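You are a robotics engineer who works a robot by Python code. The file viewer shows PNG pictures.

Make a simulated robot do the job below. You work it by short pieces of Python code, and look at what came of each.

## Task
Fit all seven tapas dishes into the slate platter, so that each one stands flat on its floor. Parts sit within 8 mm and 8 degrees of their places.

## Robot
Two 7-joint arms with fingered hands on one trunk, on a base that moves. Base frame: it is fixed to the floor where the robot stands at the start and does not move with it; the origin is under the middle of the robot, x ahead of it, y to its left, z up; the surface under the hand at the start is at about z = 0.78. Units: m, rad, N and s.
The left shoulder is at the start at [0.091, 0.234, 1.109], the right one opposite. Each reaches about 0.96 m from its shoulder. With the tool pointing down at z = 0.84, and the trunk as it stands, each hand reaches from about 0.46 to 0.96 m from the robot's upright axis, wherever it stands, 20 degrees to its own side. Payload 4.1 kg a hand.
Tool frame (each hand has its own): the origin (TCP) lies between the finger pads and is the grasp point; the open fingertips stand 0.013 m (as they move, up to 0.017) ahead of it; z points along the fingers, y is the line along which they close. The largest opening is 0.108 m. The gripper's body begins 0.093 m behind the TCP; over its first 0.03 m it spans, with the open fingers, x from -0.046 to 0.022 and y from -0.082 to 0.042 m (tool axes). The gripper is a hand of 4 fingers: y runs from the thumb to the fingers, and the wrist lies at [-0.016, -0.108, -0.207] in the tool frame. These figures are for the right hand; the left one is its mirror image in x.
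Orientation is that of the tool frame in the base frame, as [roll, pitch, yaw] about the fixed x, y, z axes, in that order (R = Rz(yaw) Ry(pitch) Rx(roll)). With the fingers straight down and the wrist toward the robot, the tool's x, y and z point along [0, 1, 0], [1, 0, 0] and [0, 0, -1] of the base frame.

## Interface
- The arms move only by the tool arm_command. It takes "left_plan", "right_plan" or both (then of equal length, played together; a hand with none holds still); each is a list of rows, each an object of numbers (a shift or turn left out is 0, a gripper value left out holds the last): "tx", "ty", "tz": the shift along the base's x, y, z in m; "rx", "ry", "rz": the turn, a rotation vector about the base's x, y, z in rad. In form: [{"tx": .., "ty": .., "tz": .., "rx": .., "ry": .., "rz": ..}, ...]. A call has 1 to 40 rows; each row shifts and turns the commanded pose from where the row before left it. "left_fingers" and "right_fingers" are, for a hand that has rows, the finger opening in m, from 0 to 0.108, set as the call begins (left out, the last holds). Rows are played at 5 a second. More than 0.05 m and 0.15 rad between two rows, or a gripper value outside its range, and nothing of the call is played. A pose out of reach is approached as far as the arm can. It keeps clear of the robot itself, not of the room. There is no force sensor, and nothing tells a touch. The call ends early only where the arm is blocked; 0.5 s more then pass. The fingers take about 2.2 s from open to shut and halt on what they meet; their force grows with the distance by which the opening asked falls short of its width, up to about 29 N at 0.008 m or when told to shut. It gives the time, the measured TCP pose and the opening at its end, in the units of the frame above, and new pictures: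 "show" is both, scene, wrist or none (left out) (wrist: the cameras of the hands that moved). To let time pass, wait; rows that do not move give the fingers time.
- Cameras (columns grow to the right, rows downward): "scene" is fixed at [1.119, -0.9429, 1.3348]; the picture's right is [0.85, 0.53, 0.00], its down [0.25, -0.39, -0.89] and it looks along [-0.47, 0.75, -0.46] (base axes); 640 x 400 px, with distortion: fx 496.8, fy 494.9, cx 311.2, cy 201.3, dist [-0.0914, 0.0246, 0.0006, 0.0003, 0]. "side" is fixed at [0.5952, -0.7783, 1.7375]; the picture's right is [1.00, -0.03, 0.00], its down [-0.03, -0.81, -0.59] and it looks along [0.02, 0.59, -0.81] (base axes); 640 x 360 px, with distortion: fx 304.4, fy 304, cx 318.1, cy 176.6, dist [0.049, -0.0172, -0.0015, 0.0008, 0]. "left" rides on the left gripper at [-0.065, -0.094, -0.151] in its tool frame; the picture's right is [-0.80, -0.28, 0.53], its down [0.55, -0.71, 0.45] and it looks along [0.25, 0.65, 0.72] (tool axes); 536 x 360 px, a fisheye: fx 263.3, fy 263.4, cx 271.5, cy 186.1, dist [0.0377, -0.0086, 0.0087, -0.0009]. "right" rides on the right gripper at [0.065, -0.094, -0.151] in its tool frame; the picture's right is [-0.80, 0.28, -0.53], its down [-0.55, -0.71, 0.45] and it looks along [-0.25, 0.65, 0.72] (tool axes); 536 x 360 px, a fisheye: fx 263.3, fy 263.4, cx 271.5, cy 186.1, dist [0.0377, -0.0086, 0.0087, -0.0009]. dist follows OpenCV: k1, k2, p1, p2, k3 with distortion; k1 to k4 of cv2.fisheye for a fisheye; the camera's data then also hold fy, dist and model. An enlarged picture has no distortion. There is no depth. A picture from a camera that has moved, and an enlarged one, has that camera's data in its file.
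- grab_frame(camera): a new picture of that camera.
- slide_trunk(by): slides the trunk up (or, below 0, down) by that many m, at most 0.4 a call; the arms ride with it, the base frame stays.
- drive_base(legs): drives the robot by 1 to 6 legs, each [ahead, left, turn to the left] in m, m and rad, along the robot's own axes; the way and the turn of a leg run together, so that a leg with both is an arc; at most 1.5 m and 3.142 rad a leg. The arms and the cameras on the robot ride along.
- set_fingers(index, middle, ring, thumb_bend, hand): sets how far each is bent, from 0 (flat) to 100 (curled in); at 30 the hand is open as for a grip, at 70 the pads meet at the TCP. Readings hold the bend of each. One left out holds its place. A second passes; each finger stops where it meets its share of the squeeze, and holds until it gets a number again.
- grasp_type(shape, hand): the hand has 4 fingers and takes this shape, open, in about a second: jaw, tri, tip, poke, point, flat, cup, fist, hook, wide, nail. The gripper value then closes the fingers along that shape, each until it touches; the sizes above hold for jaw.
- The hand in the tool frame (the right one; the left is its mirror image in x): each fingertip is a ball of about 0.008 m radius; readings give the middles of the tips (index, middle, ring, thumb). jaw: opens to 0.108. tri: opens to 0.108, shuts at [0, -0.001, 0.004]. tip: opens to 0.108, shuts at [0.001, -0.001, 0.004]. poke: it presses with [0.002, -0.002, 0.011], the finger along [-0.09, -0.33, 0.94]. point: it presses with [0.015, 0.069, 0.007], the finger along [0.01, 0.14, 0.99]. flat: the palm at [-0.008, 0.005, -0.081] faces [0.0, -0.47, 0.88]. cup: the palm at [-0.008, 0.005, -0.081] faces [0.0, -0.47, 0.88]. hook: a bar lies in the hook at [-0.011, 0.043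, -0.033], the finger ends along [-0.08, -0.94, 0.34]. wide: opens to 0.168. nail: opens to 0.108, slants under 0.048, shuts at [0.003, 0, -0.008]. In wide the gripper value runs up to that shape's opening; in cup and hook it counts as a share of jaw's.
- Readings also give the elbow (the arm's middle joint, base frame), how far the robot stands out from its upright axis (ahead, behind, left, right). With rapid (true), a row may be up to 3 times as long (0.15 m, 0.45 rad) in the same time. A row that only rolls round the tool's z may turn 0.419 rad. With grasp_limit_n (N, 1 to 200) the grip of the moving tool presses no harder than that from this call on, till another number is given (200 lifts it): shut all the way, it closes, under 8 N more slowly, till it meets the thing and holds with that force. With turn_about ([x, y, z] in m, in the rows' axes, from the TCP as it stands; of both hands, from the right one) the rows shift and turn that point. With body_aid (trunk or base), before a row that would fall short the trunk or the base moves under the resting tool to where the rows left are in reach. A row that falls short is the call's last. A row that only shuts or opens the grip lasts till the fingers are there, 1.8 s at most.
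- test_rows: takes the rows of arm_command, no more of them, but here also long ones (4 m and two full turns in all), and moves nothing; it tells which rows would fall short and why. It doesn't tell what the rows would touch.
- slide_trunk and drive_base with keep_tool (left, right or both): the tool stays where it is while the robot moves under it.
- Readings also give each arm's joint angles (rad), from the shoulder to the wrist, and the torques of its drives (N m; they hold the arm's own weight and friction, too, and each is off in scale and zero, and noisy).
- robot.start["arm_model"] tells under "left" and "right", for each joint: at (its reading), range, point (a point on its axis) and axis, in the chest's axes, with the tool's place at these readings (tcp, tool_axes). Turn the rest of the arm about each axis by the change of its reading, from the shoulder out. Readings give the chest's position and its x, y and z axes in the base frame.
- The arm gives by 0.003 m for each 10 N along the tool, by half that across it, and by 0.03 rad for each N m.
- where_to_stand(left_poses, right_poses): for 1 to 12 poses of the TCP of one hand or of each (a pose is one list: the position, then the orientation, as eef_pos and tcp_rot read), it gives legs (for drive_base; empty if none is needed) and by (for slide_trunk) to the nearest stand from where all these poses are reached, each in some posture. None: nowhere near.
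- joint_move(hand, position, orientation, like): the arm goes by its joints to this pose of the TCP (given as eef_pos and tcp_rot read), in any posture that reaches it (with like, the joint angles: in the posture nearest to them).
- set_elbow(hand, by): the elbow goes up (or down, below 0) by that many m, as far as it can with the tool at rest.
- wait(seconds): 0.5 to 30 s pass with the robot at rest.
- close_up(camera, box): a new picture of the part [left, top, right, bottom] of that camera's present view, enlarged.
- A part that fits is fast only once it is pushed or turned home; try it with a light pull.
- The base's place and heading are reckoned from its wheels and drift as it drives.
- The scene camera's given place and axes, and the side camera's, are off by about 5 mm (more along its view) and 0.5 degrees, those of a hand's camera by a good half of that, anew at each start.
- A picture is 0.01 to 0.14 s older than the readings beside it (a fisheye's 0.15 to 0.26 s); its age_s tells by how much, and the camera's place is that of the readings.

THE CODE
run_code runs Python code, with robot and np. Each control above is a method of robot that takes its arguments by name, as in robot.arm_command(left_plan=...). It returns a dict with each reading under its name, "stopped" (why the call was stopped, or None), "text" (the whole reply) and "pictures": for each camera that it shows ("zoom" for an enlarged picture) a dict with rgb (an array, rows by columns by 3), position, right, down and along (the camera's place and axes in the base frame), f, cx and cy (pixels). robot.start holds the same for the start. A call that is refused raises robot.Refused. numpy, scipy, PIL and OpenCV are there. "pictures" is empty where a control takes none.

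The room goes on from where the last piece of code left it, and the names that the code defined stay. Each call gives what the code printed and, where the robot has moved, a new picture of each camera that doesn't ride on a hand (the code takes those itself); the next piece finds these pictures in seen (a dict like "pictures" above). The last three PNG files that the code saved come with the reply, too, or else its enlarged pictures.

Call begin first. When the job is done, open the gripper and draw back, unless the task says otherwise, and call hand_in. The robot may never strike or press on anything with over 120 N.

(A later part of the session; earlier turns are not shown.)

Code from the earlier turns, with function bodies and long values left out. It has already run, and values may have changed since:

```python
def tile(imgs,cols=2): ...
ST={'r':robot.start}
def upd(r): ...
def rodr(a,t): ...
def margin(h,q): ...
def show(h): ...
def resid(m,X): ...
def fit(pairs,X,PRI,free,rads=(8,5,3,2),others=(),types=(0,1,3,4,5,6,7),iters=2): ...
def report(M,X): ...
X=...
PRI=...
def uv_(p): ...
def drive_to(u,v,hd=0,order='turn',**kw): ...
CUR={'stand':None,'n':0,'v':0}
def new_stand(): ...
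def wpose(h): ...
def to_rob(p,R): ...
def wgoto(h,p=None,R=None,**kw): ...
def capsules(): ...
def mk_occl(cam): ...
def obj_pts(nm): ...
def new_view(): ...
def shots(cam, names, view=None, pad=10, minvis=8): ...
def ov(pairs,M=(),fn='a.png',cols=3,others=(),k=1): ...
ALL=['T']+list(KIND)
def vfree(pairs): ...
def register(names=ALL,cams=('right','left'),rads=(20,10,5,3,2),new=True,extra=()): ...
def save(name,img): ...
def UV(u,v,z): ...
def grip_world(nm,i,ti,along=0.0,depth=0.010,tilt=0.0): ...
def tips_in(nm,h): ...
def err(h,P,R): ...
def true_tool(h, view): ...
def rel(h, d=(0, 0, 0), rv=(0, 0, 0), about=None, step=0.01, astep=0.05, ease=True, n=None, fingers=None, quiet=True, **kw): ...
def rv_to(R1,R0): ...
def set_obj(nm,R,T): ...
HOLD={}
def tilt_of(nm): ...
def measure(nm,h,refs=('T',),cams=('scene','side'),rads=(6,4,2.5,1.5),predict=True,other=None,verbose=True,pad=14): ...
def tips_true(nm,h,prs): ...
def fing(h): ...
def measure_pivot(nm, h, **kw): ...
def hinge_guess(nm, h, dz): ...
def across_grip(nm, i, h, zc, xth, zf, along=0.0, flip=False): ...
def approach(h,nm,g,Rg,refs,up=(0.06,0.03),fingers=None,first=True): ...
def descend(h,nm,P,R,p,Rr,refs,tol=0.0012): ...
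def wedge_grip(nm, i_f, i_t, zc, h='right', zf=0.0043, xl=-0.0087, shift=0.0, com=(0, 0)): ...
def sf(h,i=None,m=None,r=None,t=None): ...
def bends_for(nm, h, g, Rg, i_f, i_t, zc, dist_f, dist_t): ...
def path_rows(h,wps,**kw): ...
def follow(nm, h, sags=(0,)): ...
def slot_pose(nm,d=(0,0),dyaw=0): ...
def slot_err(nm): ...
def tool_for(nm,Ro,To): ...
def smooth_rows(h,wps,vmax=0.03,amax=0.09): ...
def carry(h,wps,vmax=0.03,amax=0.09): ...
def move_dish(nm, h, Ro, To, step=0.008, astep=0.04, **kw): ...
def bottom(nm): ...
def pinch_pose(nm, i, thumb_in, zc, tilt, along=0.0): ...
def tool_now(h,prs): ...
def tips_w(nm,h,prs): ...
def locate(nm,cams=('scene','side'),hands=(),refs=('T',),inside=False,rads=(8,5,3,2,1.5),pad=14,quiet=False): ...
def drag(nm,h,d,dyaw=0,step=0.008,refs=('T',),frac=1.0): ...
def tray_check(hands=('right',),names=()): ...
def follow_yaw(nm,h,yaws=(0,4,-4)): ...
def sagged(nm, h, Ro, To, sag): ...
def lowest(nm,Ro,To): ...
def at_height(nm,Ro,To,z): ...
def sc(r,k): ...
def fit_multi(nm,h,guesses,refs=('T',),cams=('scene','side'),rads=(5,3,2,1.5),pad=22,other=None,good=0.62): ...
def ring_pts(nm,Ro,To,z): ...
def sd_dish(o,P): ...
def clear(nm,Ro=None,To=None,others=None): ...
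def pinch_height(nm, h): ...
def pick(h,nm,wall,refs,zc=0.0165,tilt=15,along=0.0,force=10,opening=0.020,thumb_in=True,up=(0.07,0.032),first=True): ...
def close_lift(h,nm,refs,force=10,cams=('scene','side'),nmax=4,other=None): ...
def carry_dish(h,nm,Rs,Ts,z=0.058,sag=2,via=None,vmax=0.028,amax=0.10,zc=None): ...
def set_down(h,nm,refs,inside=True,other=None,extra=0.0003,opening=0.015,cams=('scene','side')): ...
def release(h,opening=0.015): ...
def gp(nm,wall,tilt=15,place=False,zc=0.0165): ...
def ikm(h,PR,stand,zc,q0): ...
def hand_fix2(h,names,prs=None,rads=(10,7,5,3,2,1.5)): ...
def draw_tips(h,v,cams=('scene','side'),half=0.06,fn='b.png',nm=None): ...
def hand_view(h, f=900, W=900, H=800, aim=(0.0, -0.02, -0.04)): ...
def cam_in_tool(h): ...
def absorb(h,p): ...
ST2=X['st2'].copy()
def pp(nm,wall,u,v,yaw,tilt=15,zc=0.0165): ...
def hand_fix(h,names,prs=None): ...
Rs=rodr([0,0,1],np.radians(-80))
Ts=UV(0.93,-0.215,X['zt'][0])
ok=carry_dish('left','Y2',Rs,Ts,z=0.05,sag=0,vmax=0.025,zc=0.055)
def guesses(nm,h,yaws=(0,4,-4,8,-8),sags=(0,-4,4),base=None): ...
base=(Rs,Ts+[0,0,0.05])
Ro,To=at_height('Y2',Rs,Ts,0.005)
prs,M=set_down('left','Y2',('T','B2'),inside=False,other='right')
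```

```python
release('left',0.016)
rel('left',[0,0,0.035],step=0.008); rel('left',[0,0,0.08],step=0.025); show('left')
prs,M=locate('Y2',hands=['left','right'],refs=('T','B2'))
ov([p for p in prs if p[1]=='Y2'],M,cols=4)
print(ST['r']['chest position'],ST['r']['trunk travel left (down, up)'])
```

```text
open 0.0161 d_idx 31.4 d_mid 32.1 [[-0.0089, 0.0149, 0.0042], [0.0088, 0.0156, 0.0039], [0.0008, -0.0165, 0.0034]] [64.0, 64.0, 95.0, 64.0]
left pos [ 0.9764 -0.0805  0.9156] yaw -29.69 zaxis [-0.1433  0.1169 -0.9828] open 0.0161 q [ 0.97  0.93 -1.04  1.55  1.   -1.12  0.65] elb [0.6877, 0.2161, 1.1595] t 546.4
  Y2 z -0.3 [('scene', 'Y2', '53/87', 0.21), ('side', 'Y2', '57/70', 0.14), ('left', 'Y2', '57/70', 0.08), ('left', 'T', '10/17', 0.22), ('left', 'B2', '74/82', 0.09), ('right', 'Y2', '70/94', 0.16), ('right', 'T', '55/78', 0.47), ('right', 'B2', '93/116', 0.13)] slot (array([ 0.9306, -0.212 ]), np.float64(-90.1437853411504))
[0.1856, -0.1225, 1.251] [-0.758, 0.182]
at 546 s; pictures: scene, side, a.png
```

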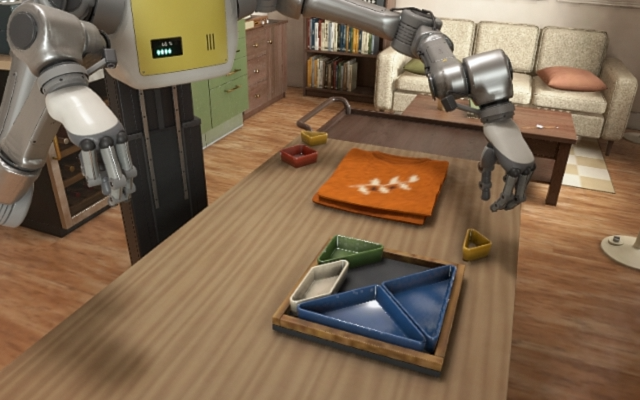

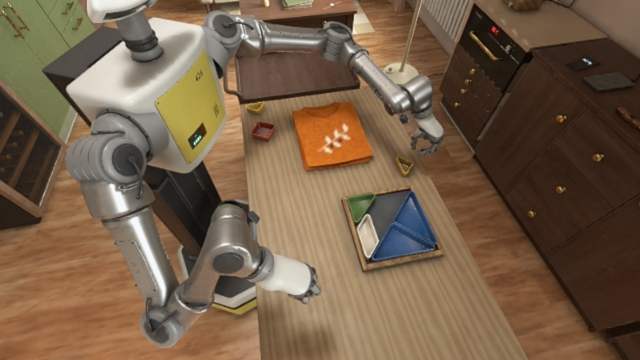

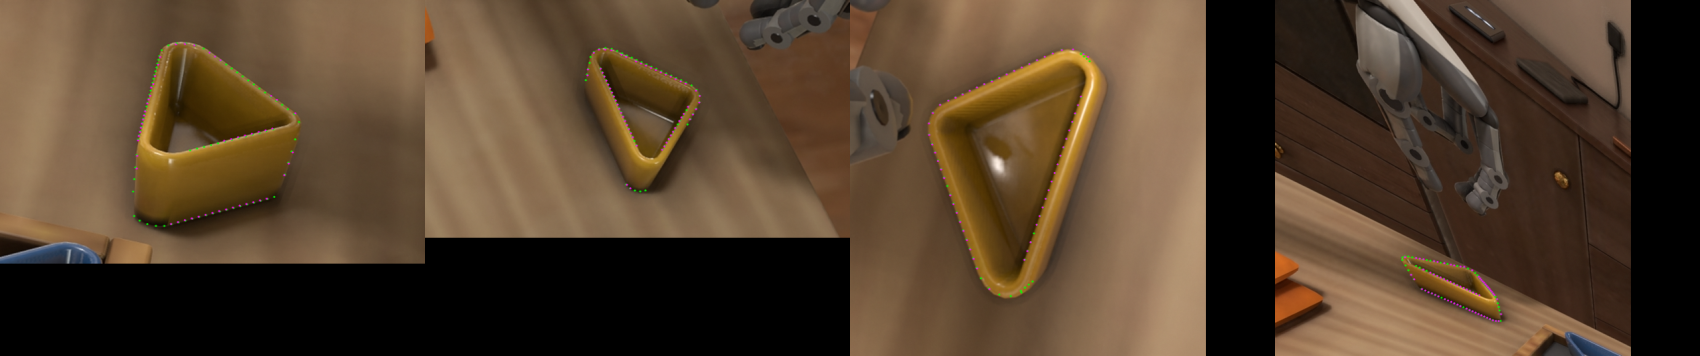

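```python
X['st2'][:]=ST2
wgoto('left',UV(0.80,-0.13,1.13),-30,step=0.035)
wgoto('right',UV(0.53,-0.77,1.03),-10,step=0.03)
upd(robot.set_elbow(hand='right',by=0.15)); show('right')
print(uv_(ST['r']['right_elbow']),uv_(ST['r']['left_elbow']),ST['r']['stands out'])
```

```text
left pos [0.808 0.    1.134] yaw -30.53 zaxis [ 0.0049  0.0052 -1.    ] open 0.0161 q [ 0.9   1.55 -0.72  2.38  1.21 -1.19  0.96] elb [0.5767, 0.3804, 1.2925] t 549.4
right pos [ 0.6458 -0.6772  1.0342] yaw -10.82 zaxis [ 0.001  -0.0032 -1.    ] open 0.0175 q [ 0.46  0.8  -0.07  2.08  0.78 -1.66  0.41] elb [0.2625, -0.6735, 1.032] t 551.7
right pos [ 0.6452 -0.677   1.0322] yaw -10.82 zaxis [ 0.0008 -0.0042 -1.    ] open 0.0175 q [ 0.56  1.27 -0.51  2.1   0.98 -1.21  0.73] elb [0.2076, -0.7442, 1.1772] t 553.1
[ 0.0752 -0.7689  1.1772] [0.6354 0.2735 1.3001] [0.682, 0.289, 0.67, 0.665]
at 553 s; pictures: scene, side
```

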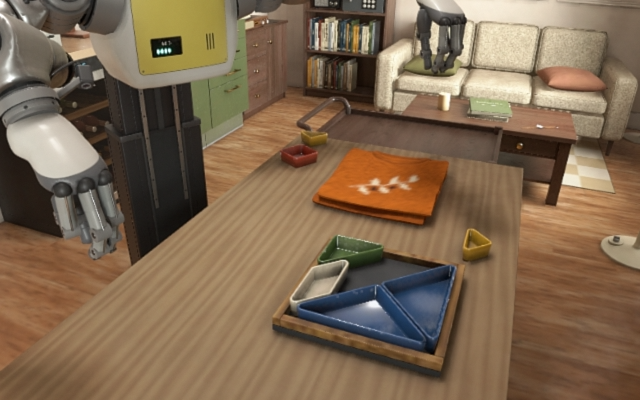

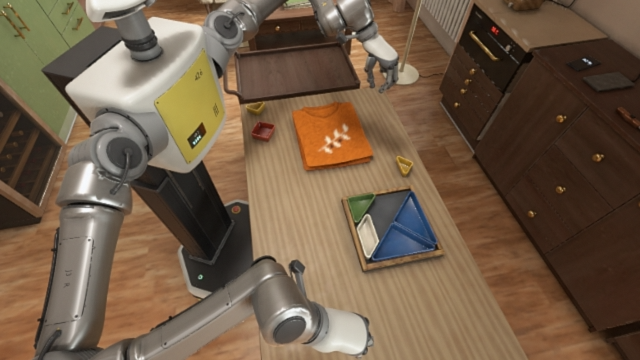

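```python
drive_to(0.08,-0.2,30,order='move')
show('left'); show('right')
prs,M=register()
ov(prs,M,cols=5)
```

```text
base [ 0.0814 -0.2053 31.8259]
left pos [0.3147 0.418  1.1323] yaw 30.15 zaxis [ 0.0011  0.0053 -1.    ] open 0.0161 q [ 0.89  1.55 -0.72  2.38  1.2  -1.18  0.96] elb [-0.1307, 0.3983, 1.2997] t 556.7
right pos [ 0.8262 -0.0553  1.0317] yaw 50.09 zaxis [ 0.0042 -0.0028 -1.    ] open 0.0175 q [ 0.56  1.27 -0.51  2.1   0.98 -1.21  0.73] elb [0.6689, -0.475, 1.1747] t 556.7
st3 [ 7.3311  0.9122 -0.5086  2.8857  6.3311  3.3913] [1.1691 1.0372 0.5742 1.2916 1.1915 1.61  ]
left w217 Y1 n=70/107 med|r|=0.41mm in=0.73
left w217 Y2 n=10/94 med|r|=0.94mm in=0.40
left w217 R n=47/68 med|r|=0.41mm in=0.77
at 557 s; pictures: scene, side, a.png
```

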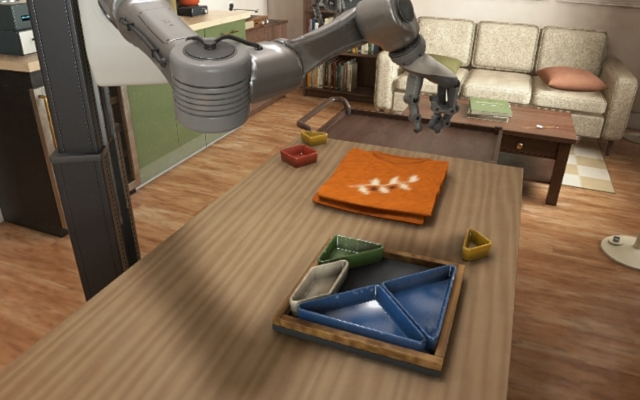

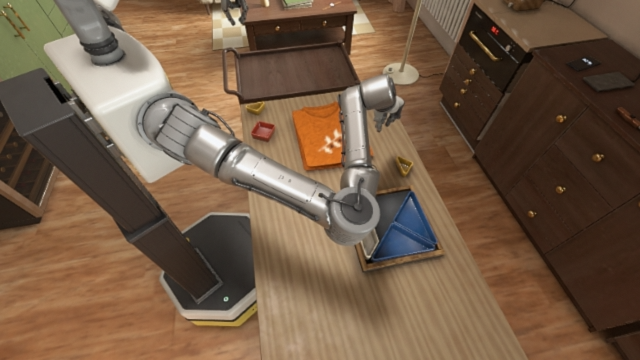

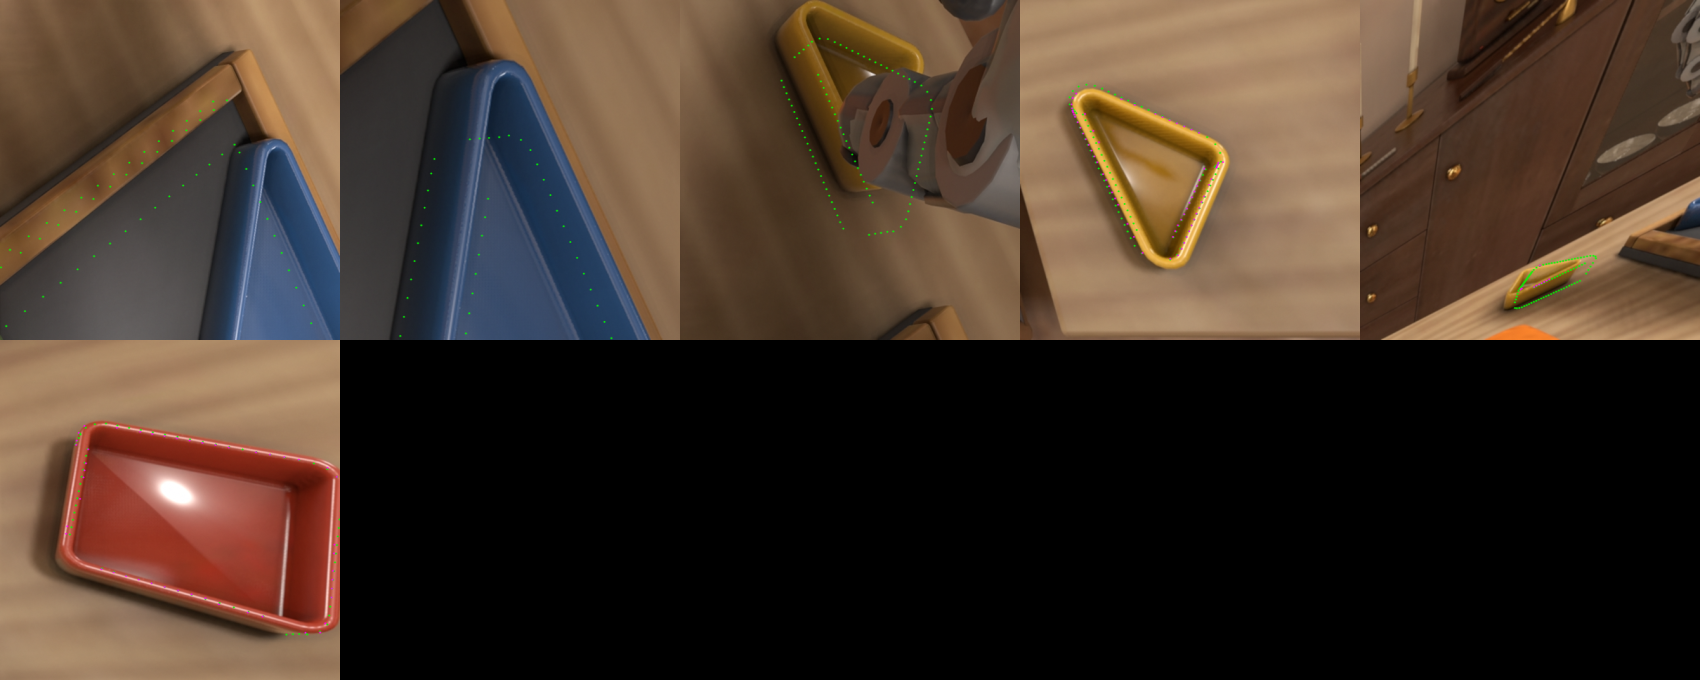

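```python
wgoto('right',UV(0.70,-0.46,1.0),55,step=0.035)
def register2(names=ALL,cams=('right','left'),heads=(0,0.012,-0.012,0.024,-0.024,0.036,-0.036),init=None,pad=26):
    st=CUR['stand']; x0=(X[st] if init is None else init).copy(); X[st][:]=x0; prs=[]
    for c in cams: prs+=shots(c,names,pad=pad)
    b=np.array([*ST['r']['robot x, y, heading'][:2],0]); best=None
    for hd in heads:
        X[st][:]=x0; X[st][5]+=hd; X[st][:3]+=b-rodr([0,0,1],hd)@b
        for v in vfree(prs): X[v][:]=0
        fit(prs,X,PRI,[st],rads=(12,8,5),others=ALL); M,sd=fit(prs,X,PRI,[st]+vfree(prs),rads=(3,2),others=ALL,types=range(8))
        s=sum((np.abs(resid(m,X)/m['ppm'])<0.5).sum() for m in M); tot=sum(m['nvis'] for m in M); print(hd,s,tot,X[st]*1000)
        if best is None or s>best[0]: best=(s,X[st].copy(),{v:X[v].copy() for v in vfree(prs)},M)
    X[st][:]=best[1]
    for v,x in best[2].items(): X[v][:]=x
    report(best[3],X); return prs,best[3]
prs,M=register2(init=ST2)
ov(prs,M,cols=5)
```

```text
right pos [ 0.7611 -0.3312  1.0018] yaw 54.44 zaxis [ 0.0028 -0.0013 -1.    ] open 0.0175 q [-0.82  1.34  0.63  2.3   1.31 -0.87  0.18] elb [0.4712, -0.6771, 1.228] t 560.0
0 445 847 [ -0.5318  -2.4273  -0.4034   1.1165   1.4465 -10.7285]
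0.012 391 839 [-0.4053 -3.6058 -0.7992  1.0885  3.4235 -7.6577]
-0.012 405 846 [-0.5622 -1.8661 -0.36    2.099   1.5997 -9.5476]
0.024 139 626 [ 1.3883 -1.1965 -2.3189  4.875   4.2197 17.9588]
-0.024 210 797 [  1.9216   0.3407  -1.3515   0.2929   4.4577 -13.7657]
0.036 140 626 [ 1.3958 -1.3344 -2.3118  4.879   4.1799 18.1646]
-0.036 176 779 [ 8.0373  7.7809 -2.6109 -1.6245  6.0004 -7.1992]
right w218 T n=8/12 med|r|=0.55mm in=0.62
right w218 B1 n=63/83 med|r|=0.12mm in=0.97
right w218 G n=87/91 med|r|=0.17mm in=0.95
right w218 Y1 n=68/100 med|r|=0.48mm in=0.85
right w218 Y2 n=65/94 med|r|=0.14mm in=0.97
right w218 R n=51/102 med|r|=0.45mm in=0.98
right w218 W n=82/90 med|r|=0.09mm in=0.98
left w219 Y1 n=55/107 med|r|=0.35mm in=0.71
left w219 Y2 n=7/94 med|r|=0.66mm in=0.57
left w219 R n=53/74 med|r|=0.09mm in=1.00
at 560 s; pictures: scene, side, a.png
```

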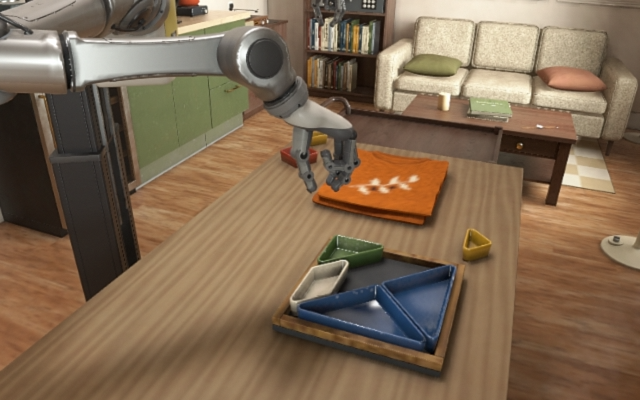

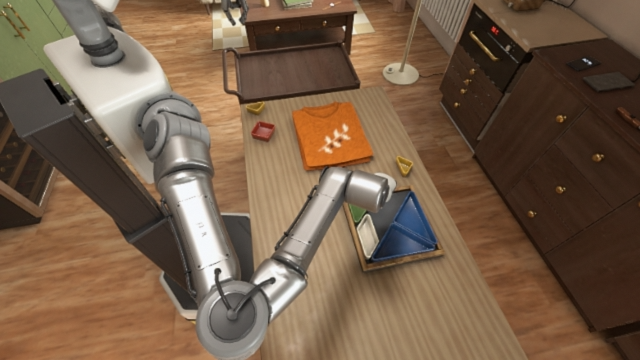

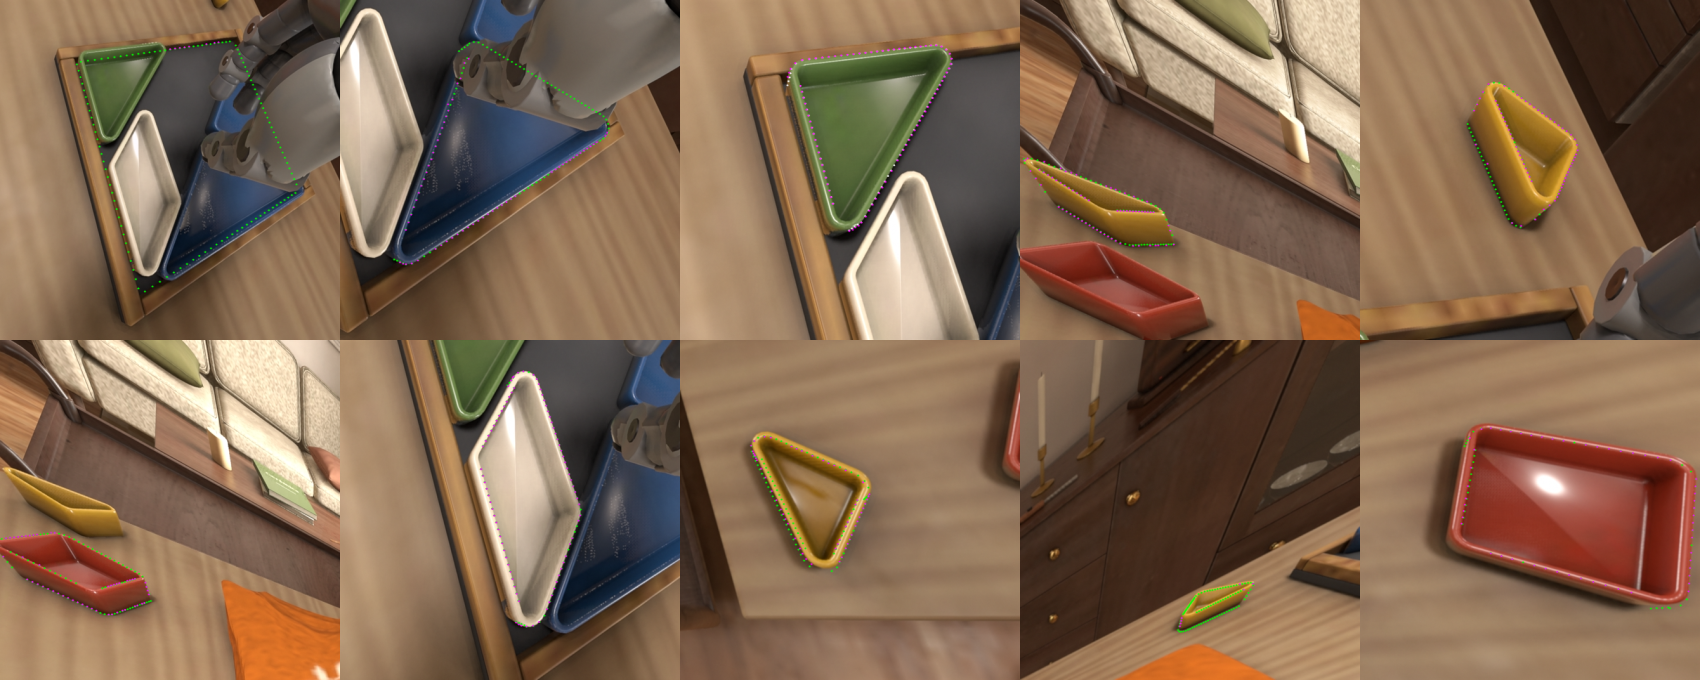

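```python
ST3=X['st3'].copy()
P,R=gp('Y2',2)
print(margin('right',np.array(ST['r']['right_joint angles'])))
wgoto('right',P+[0,0,0.10],R,fingers=0.020,step=0.035)
prs,M=locate('Y2',hands=['right'],refs=('T','B2'))
out=pick('right','Y2',2,('T','B2'),zc=0.0175,tilt=15,along=0.0,up=(0.07,0.034))
prs,M=out
ov(prs,M,cols=3); draw_tips('right',prs[0][0]['view']); fing('right')
```

```text
[0.3329 1.2256 1.9336 0.2143 1.5513 1.1341 2.826 ]
right pos [ 0.9664 -0.0211  0.897 ] yaw 55.63 zaxis [-0.1457 -0.2148 -0.9657] open 0.0175 q [ 0.87  0.89 -0.71  1.17  1.14 -1.2   0.07] elb [0.6966, -0.3075, 1.1354] t 563.4
  Y2 z -0.2 [('scene', 'Y2', '80/87', 0.07), ('side', 'Y2', '34/55', 0.13), ('right', 'Y2', '55/65', 0.16)] slot (array([ 0.9308, -0.2116]), np.float64(-90.24098698770771))
right pos [ 0.9663 -0.0229  0.8701] yaw 55.66 zaxis [-0.1428 -0.2145 -0.9662] open 0.0175 q [ 0.85  0.86 -0.72  1.12  1.13 -1.16  0.05] elb [0.6933, -0.3068, 1.1204] t 564.1
  hand fix mm [1.0945 1.1183 1.1877] deg [ 0.0545 -0.1146  0.0783] [('Y2', 48, 61, 0.22)]
  hand fix mm [0.8335 1.6089 1.6998] deg [ 0.0788 -0.0906  0.0381] [('Y2', 39, 53, 0.11)]
  left to go [  1.7039  -2.5531 -35.4846] [-0.0926 -0.0985  0.2624]
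  hand fix mm [-0.4195  2.3501  0.4583] deg [ 0.1214 -0.0067  0.0384] [('Y2', 35, 51, 0.4)]
  off [-0.2515 -0.6953 -2.2653] [ 0.1349  0.1826 -0.262 ]
  hand fix mm [1.1472 1.8248 0.6526] deg [ 0.0814 -0.0925  0.0703] [('Y2', 42, 50, 0.24)]
  off [0.0443 0.989  1.7333] [-0.2484 -0.2937  0.3988]
  tips [[-36.6, 23.5, 13.2], [-23.5, 36.9, 13.3], [-6.8, 43.5, 83.3], [-5.0, 5.7, 25.3]]
right pos [ 0.9649 -0.0221  0.8021] yaw 55.58 zaxis [-0.141  -0.2204 -0.9652] open 0.0175 q [ 0.82  0.76 -0.74  0.96  1.1  -1.04 -0.03] elb [0.6809, -0.2821, 1.0942] t 568.3
  open 0.0175 d_idx 36.9 d_mid 37.0 [[0.0087, 0.0176, 0.0054], [-0.0101, 0.0177, 0.0054], [-0.0009, -0.0193, 0.0029]] [62.0, 62.0, 95.0, 64.0]
at 568 s; pictures: scene, side, a.png, b.png
```

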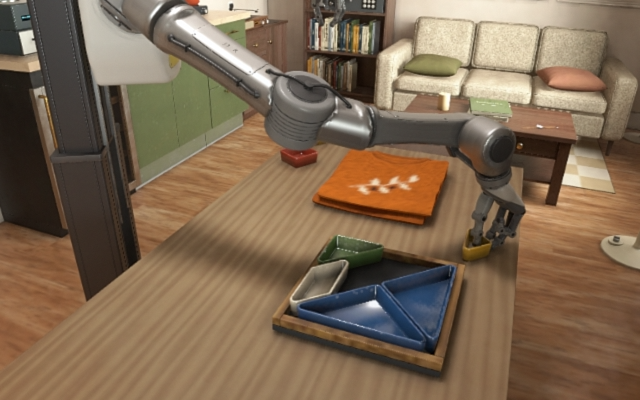

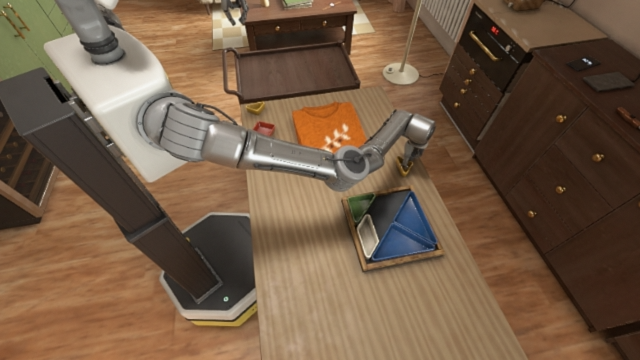

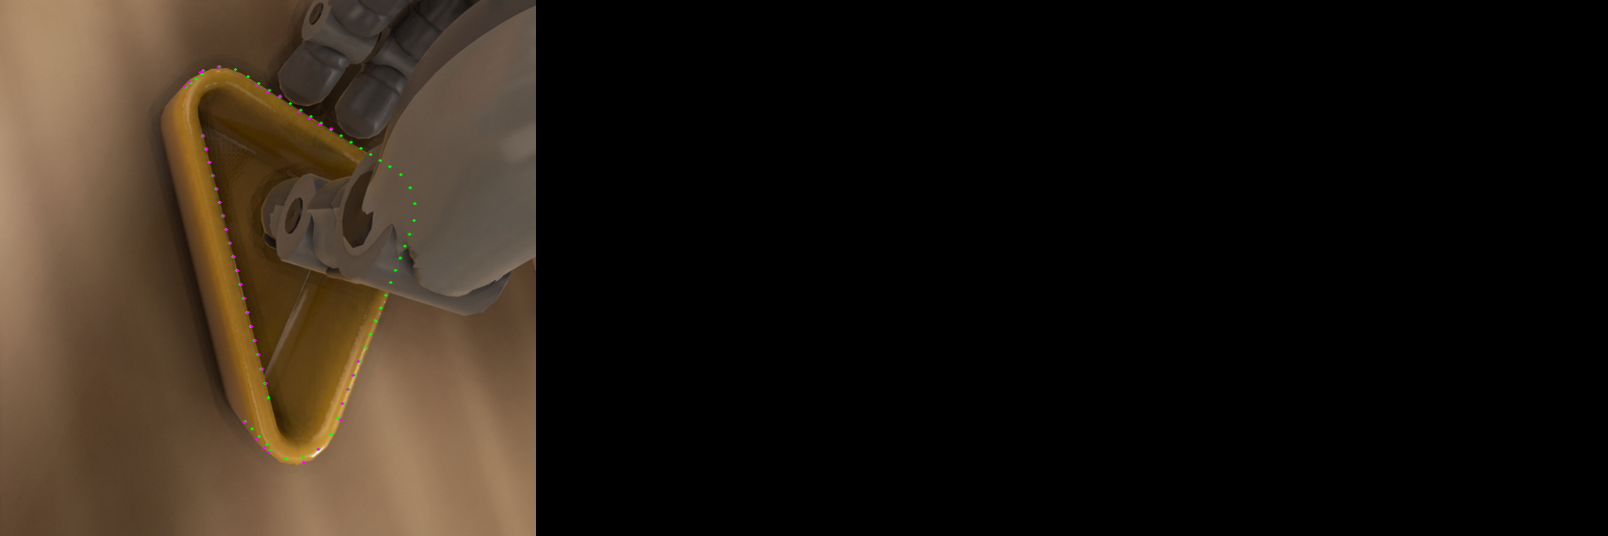

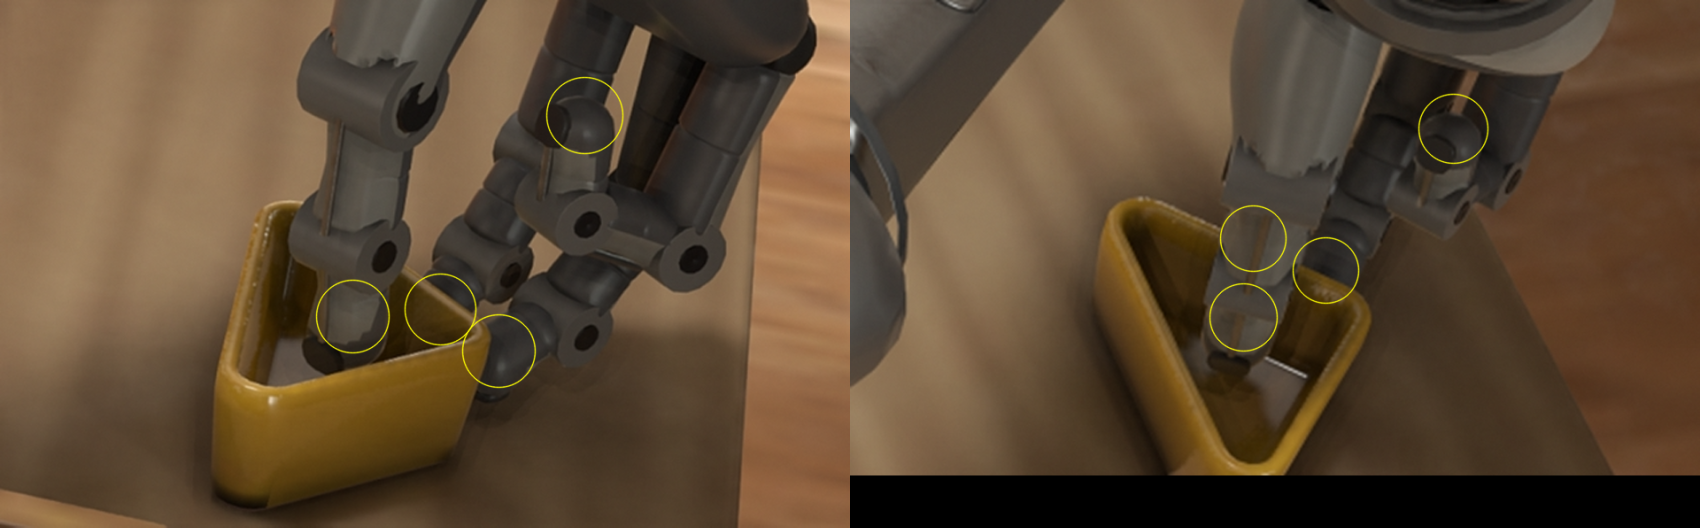

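```python
p,Rr=true_tool('right',prs[0][0]['view']); absorb('right',p)
prs,M=close_lift('right','Y2',(),force=10)
ov(prs,M,cols=3)
```

```text
absorbed [1.1472 1.8248 0.6526] rest [ 0. -0.  0.]
  open 0.0009 d_idx 15.2 d_mid 15.9 [[0.01, 0.0057, 0.0049], [-0.0085, 0.0064, 0.0041], [0.001, -0.0095, 0.0029]] [70.0, 70.0, 100.0, 69.0]
  t=571.2 fit 96/207 tilt about dish x,y (deg) [-3.61 -4.09]; bottom height mm -0.6..5.6 tips [[-29.0, 14.8, 18.1], [-16.1, 28.0, 18.6], [-12.4, 10.3, 22.6]] sd [0.2 0.5 0.3 7.2 8.9 6.1]
  t=572.6 fit 140/204 tilt about dish x,y (deg) [-3.32 -3.77]; bottom height mm 7.5..13.3 tips [[-28.7, 15.4, 15.3], [-14.9, 29.6, 16.2], [-12.1, 10.8, 19.9]] sd [0.2 0.5 0.3 6.4 6.5 4.4]
  open 0.0005 d_idx 15.2 d_mid 16.1 [[0.01, 0.0057, 0.0049], [-0.0098, 0.0066, 0.0037], [0.001, -0.0095, 0.0029]] [70.0, 70.0, 100.0, 69.0]
at 573 s; pictures: scene, side, a.png
```

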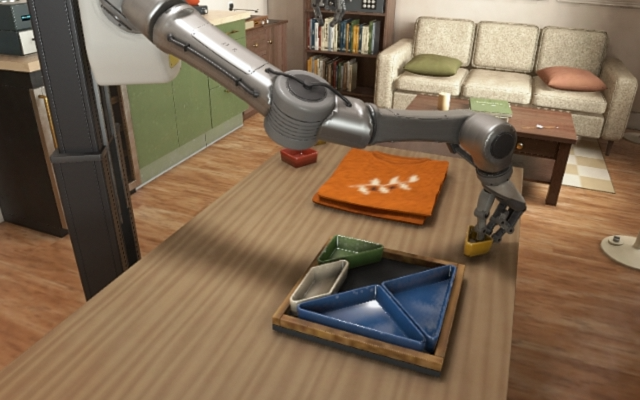

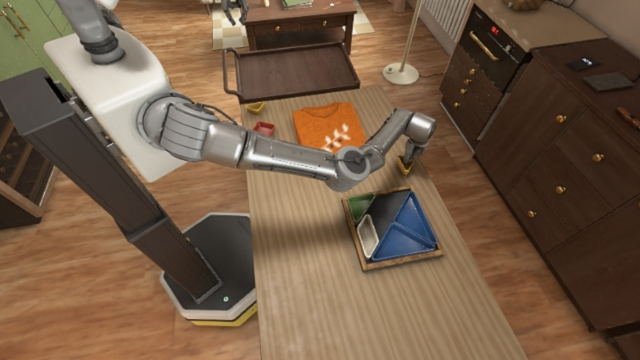

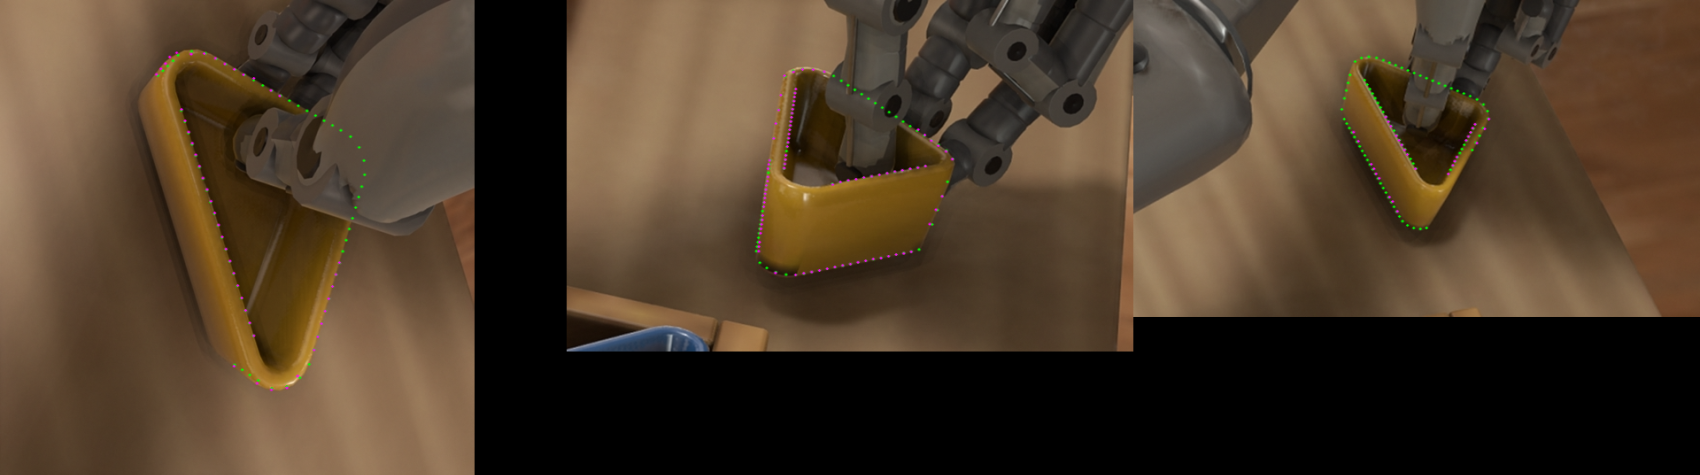

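```python
for d in [(0,0),(0.001,0.003),(0.002,0.005)]:
    print(d,clear('Y2',*slot_pose('Y2',d)))
Rs,Ts=slot_pose('Y2',(0.001,0.003))
ok=carry_dish('right','Y2',Rs,Ts,z=0.064,sag=0,vmax=0.022)
print(ok)
if ok:
    X['st3'][:]=ST3
    p,Rr,prs,M=hand_fix2('right',['T','B1','B2','W','G']); absorb('right',p)
    prs,M=fit_multi('Y2','right',guesses('Y2','right',yaws=(0,3,-3),sags=(0,3,-3),base=at_height('Y2',Rs,Ts,0.064)),refs=('T','G','W'),good=0.58)
    print(slot_err('Y2'),clear('Y2')); fing('right')
    ov(prs,M,cols=3)
```

```text
(0, 0) {'B2': (16.2, 13.6), 'B1': (6.4, 4.6), 'W': (6.2, 4.4), 'G': (25.8, 21.5)}
(0.001, 0.003) {'B2': (15.3, 12.8), 'B1': (7.9, 6.0), 'W': (7.2, 5.4), 'G': (24.4, 20.0)}
(0.002, 0.005) {'B2': (14.6, 12.1), 'B1': (8.6, 6.7), 'W': (8.2, 6.4), 'G': (23.7, 19.3)}
right pos [ 0.8304 -0.2819  0.8637] yaw 53.41 zaxis [-0.1088 -0.1466 -0.9832] open 0.0004 q [-0.07  1.49 -0.37  1.96  1.16 -0.75  0.32] elb [0.5901, -0.5922, 1.2073] t 578.0
True
  hand fix mm [ 0.6262  1.7498 -1.2003] deg [-0.1565 -0.1698 -0.0469] [('T', 13, 15, 0.42), ('B1', 44, 75, 0.12), ('B2', 13, 16, 0.1), ('W', 56, 63, 0.11), ('G', 84, 99, 0.13)]
  absorbed [ 0.6262  1.7498 -1.2003] rest [0. 0. 0.]
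  t=578.0 fit 84/121 tilt about dish x,y (deg) [-1.11  0.17]; bottom height mm 62.5..63.5 tips [[-28.3, 15.3, 13.0], [-14.4, 29.5, 14.3], [-11.8, 10.1, 17.8]] sd [ 0.3  0.2  0.2  9.3 10.5  5.1]
[ 0.054   2.3104 49.4484  0.6226] {'B2': (16.2, 13.1), 'B1': (7.8, 5.4), 'W': (6.2, 4.9), 'G': (24.1, 20.1)}
  open 0.0004 d_idx 15.5 d_mid 16.4 [[0.01, 0.0057, 0.0049], [-0.0098, 0.0066, 0.0037], [0.0013, -0.0098, 0.0028]] [70.0, 70.0, 100.0, 69.0]
at 578 s; pictures: scene, side, a.png
```

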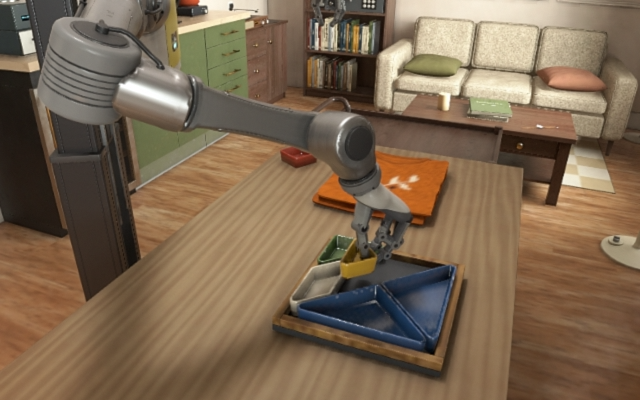

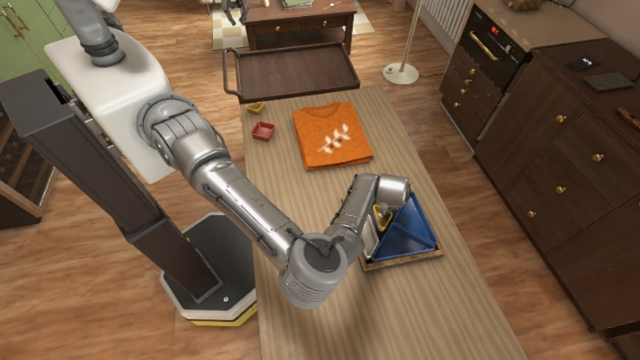

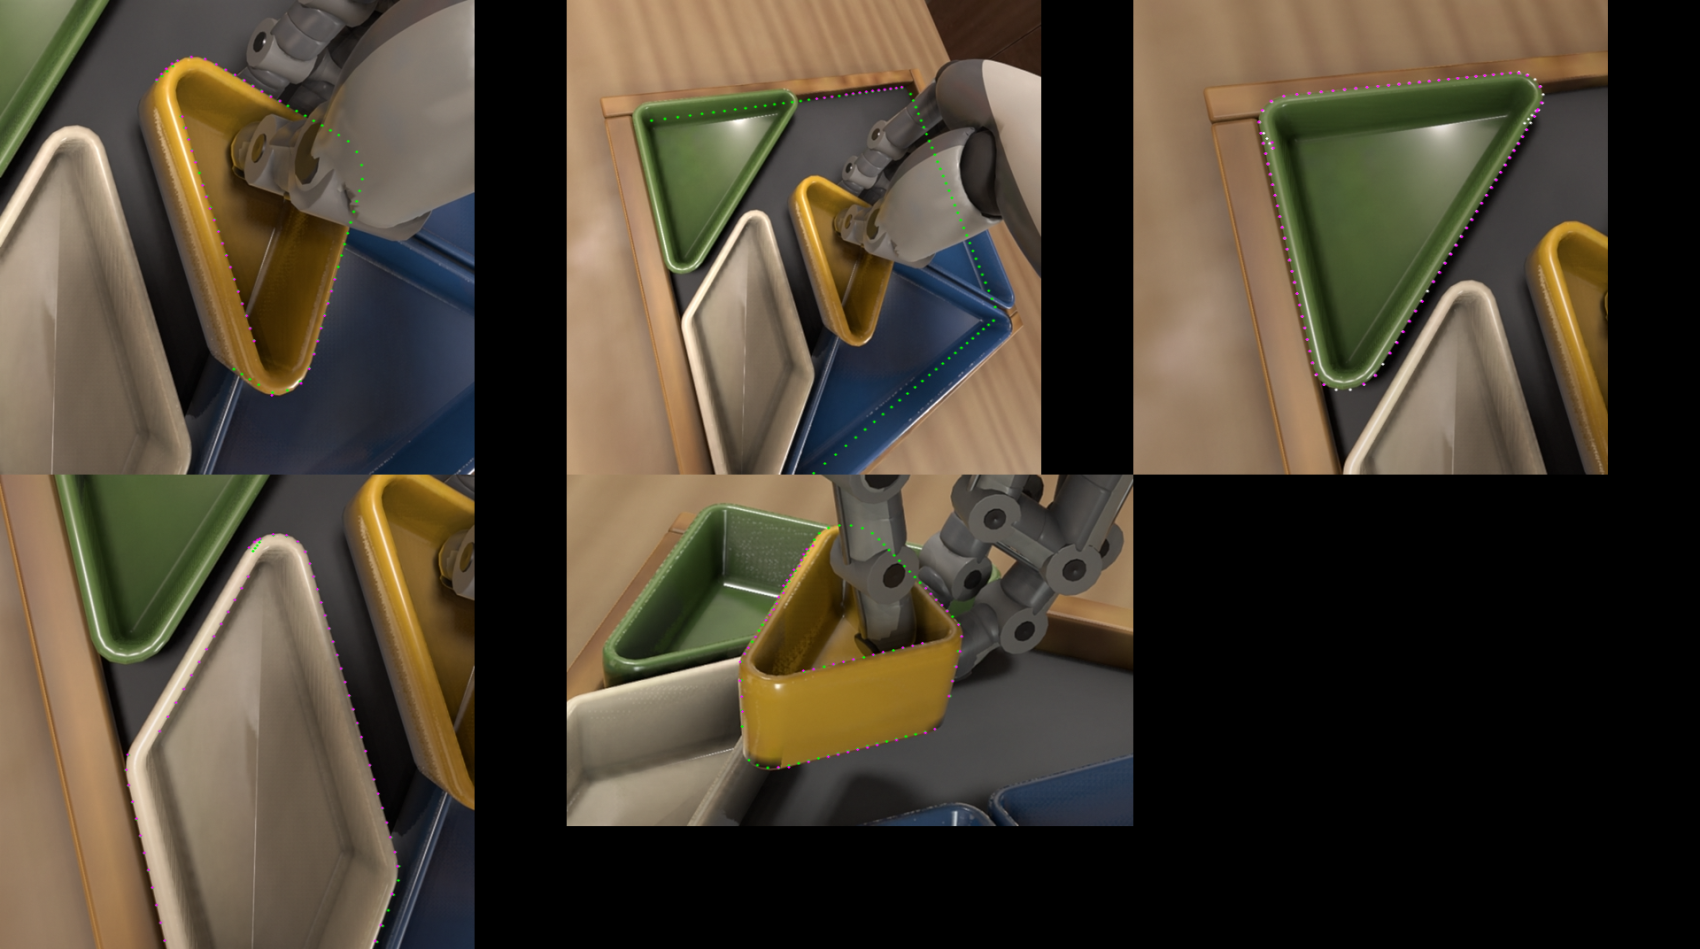

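```python
Rs,Ts=slot_pose('Y2',(0.0,0.0))
Ro,To=at_height('Y2',Rs,Ts,0.030)
move_dish('Y2','right',Ro,To,step=0.007); upd(robot.wait(seconds=0.5))
prs,M=fit_multi('Y2','right',guesses('Y2','right',yaws=(0,3,-3),sags=(0,2,-2)),refs=('T','G','W'),good=0.58)
print(slot_err('Y2'),clear('Y2')); fing('right')
z=shots('scene',['Y2'],pad=50)
save('a.png',tile([z[0][0]['rgb'],prs[0][0]['rgb']],2))
```

```text
t=580.4 fit 85/99 tilt about dish x,y (deg) [-1.36  0.48]; bottom height mm 31.3..32.8 tips [[-28.3, 13.9, 12.8], [-15.7, 26.9, 13.8], [-12.0, 8.4, 17.6]] sd [ 0.3  0.2  0.2 10.1 10.6  5.1]
[-0.551   0.0503 18.4474  0.7971] {'B2': (16.7, 13.5), 'B1': (6.5, 4.0), 'W': (5.5, 4.3), 'G': (25.2, 21.5)}
  open 0.001 d_idx 15.5 d_mid 16.8 [[0.01, 0.0057, 0.0049], [-0.0081, 0.007, 0.0043], [0.0013, -0.0098, 0.0028]] [70.0, 70.0, 100.0, 68.0]
at 580 s; pictures: scene, side, a.png
```

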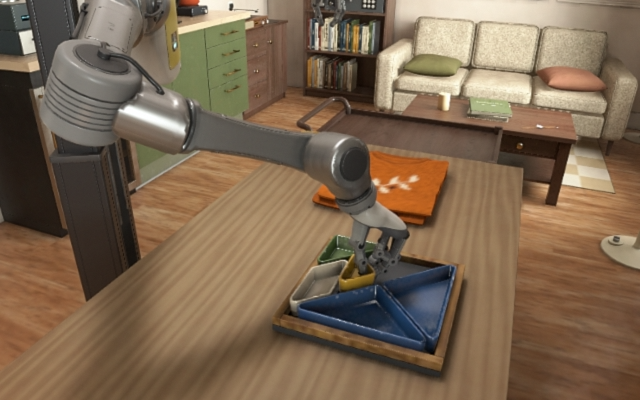

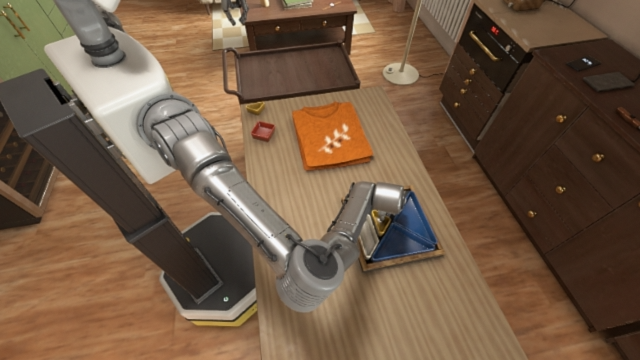

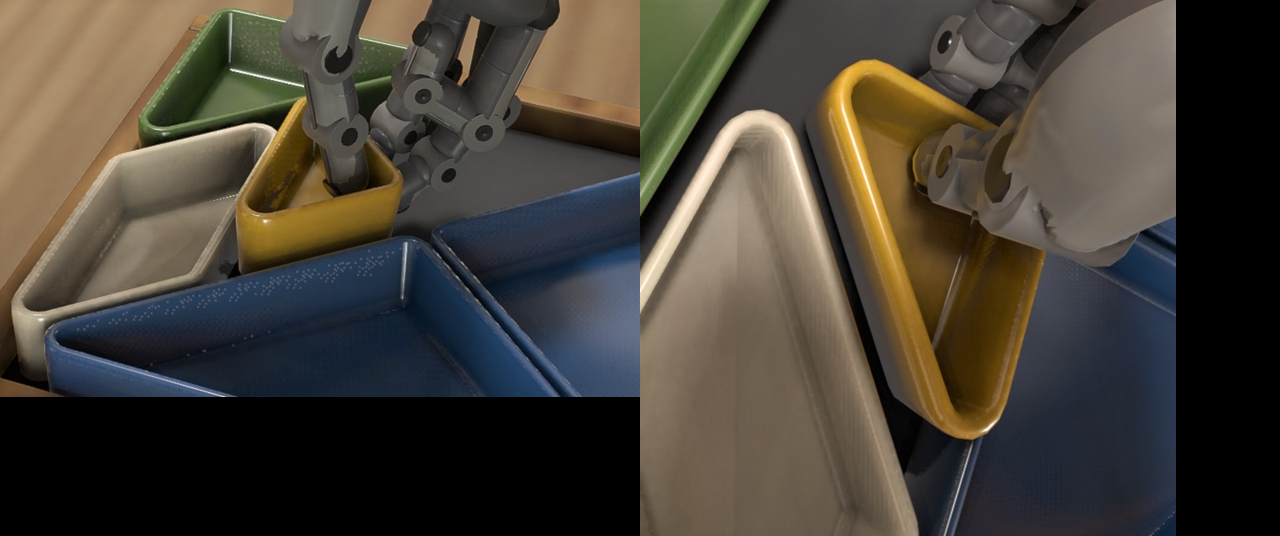

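```python
Rs,Ts=slot_pose('Y2',(-0.0013,-0.0025))
Ro,To=at_height('Y2',Rs,Ts,0.018)
move_dish('Y2','right',Ro,To,step=0.005); upd(robot.wait(seconds=0.5))
prs,M=fit_multi('Y2','right',guesses('Y2','right',yaws=(0,3,-3),sags=(0,2,-2)),refs=('T','G','W'),good=0.58)
print(slot_err('Y2'),clear('Y2')); fing('right')
ov([p for p in prs if p[1]=='Y2'],M,cols=3)
```

```text
t=582.4 fit 79/93 tilt about dish x,y (deg) [ 0.98 -0.63]; bottom height mm 16.9..18.2 tips [[-28.7, 16.1, 16.1], [-16.2, 29.2, 16.8], [-12.3, 10.7, 20.8]] sd [ 0.3  0.2  0.2  9.2 10.8  5. ]
[ 0.1035 -2.3399  3.9669 -0.6112] {'B2': (16.1, 14.0), 'B1': (4.9, 3.7), 'W': (6.0, 3.6), 'G': (27.7, 22.8)}
  open 0.0008 d_idx 15.5 d_mid 16.8 [[0.01, 0.0057, 0.0049], [-0.0081, 0.007, 0.0043], [0.0013, -0.0098, 0.0028]] [70.0, 70.0, 100.0, 68.0]
at 582 s; pictures: scene, side, a.png
```

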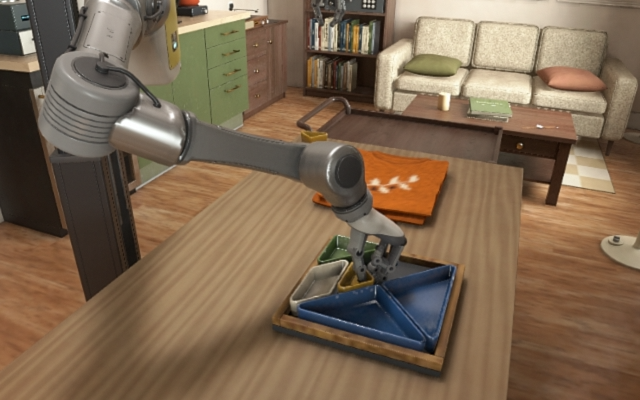

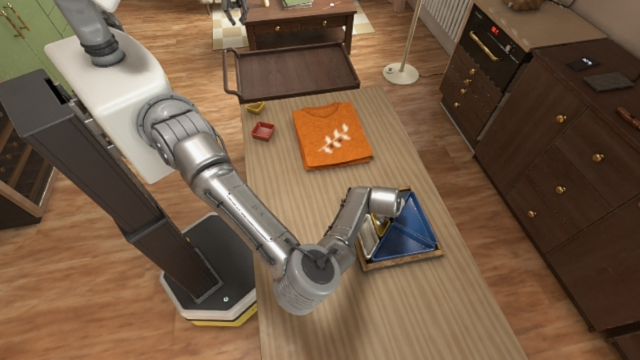

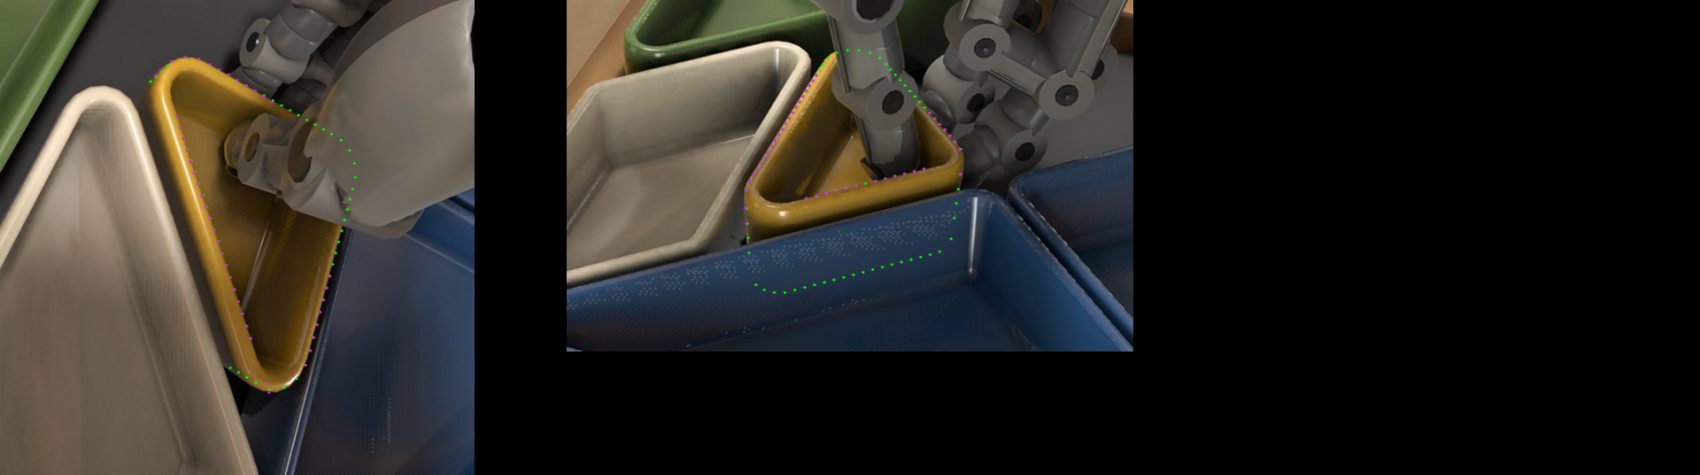

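```python
rel('right',UV(-0.001,-0.0004,0),step=0.002)
prs,M=set_down('right','Y2',('T','G','W'))
ov([p for p in prs if p[1]=='Y2'],M,cols=3)
```

```text
pinch over floor 0.0035046509210098116
  t=584.9 fit 69/89 tilt about dish x,y (deg) [ 4.47 -3.44]; bottom height mm 8.6..14.7 tips [[-31.2, 11.0, 17.1], [-18.8, 24.1, 15.3], [-14.4, 6.0, 20.1]] sd [ 0.3  0.3  0.2  9.5 11.   6. ]
   [ 0.9891 -4.6123 -1.5861 -1.6987] {'B2': (15.4, 14.9), 'B1': (2.7, 3.6), 'W': (6.3, 2.2), 'G': (30.3, 23.3)}
at 585 s; pictures: scene, side, a.png
```

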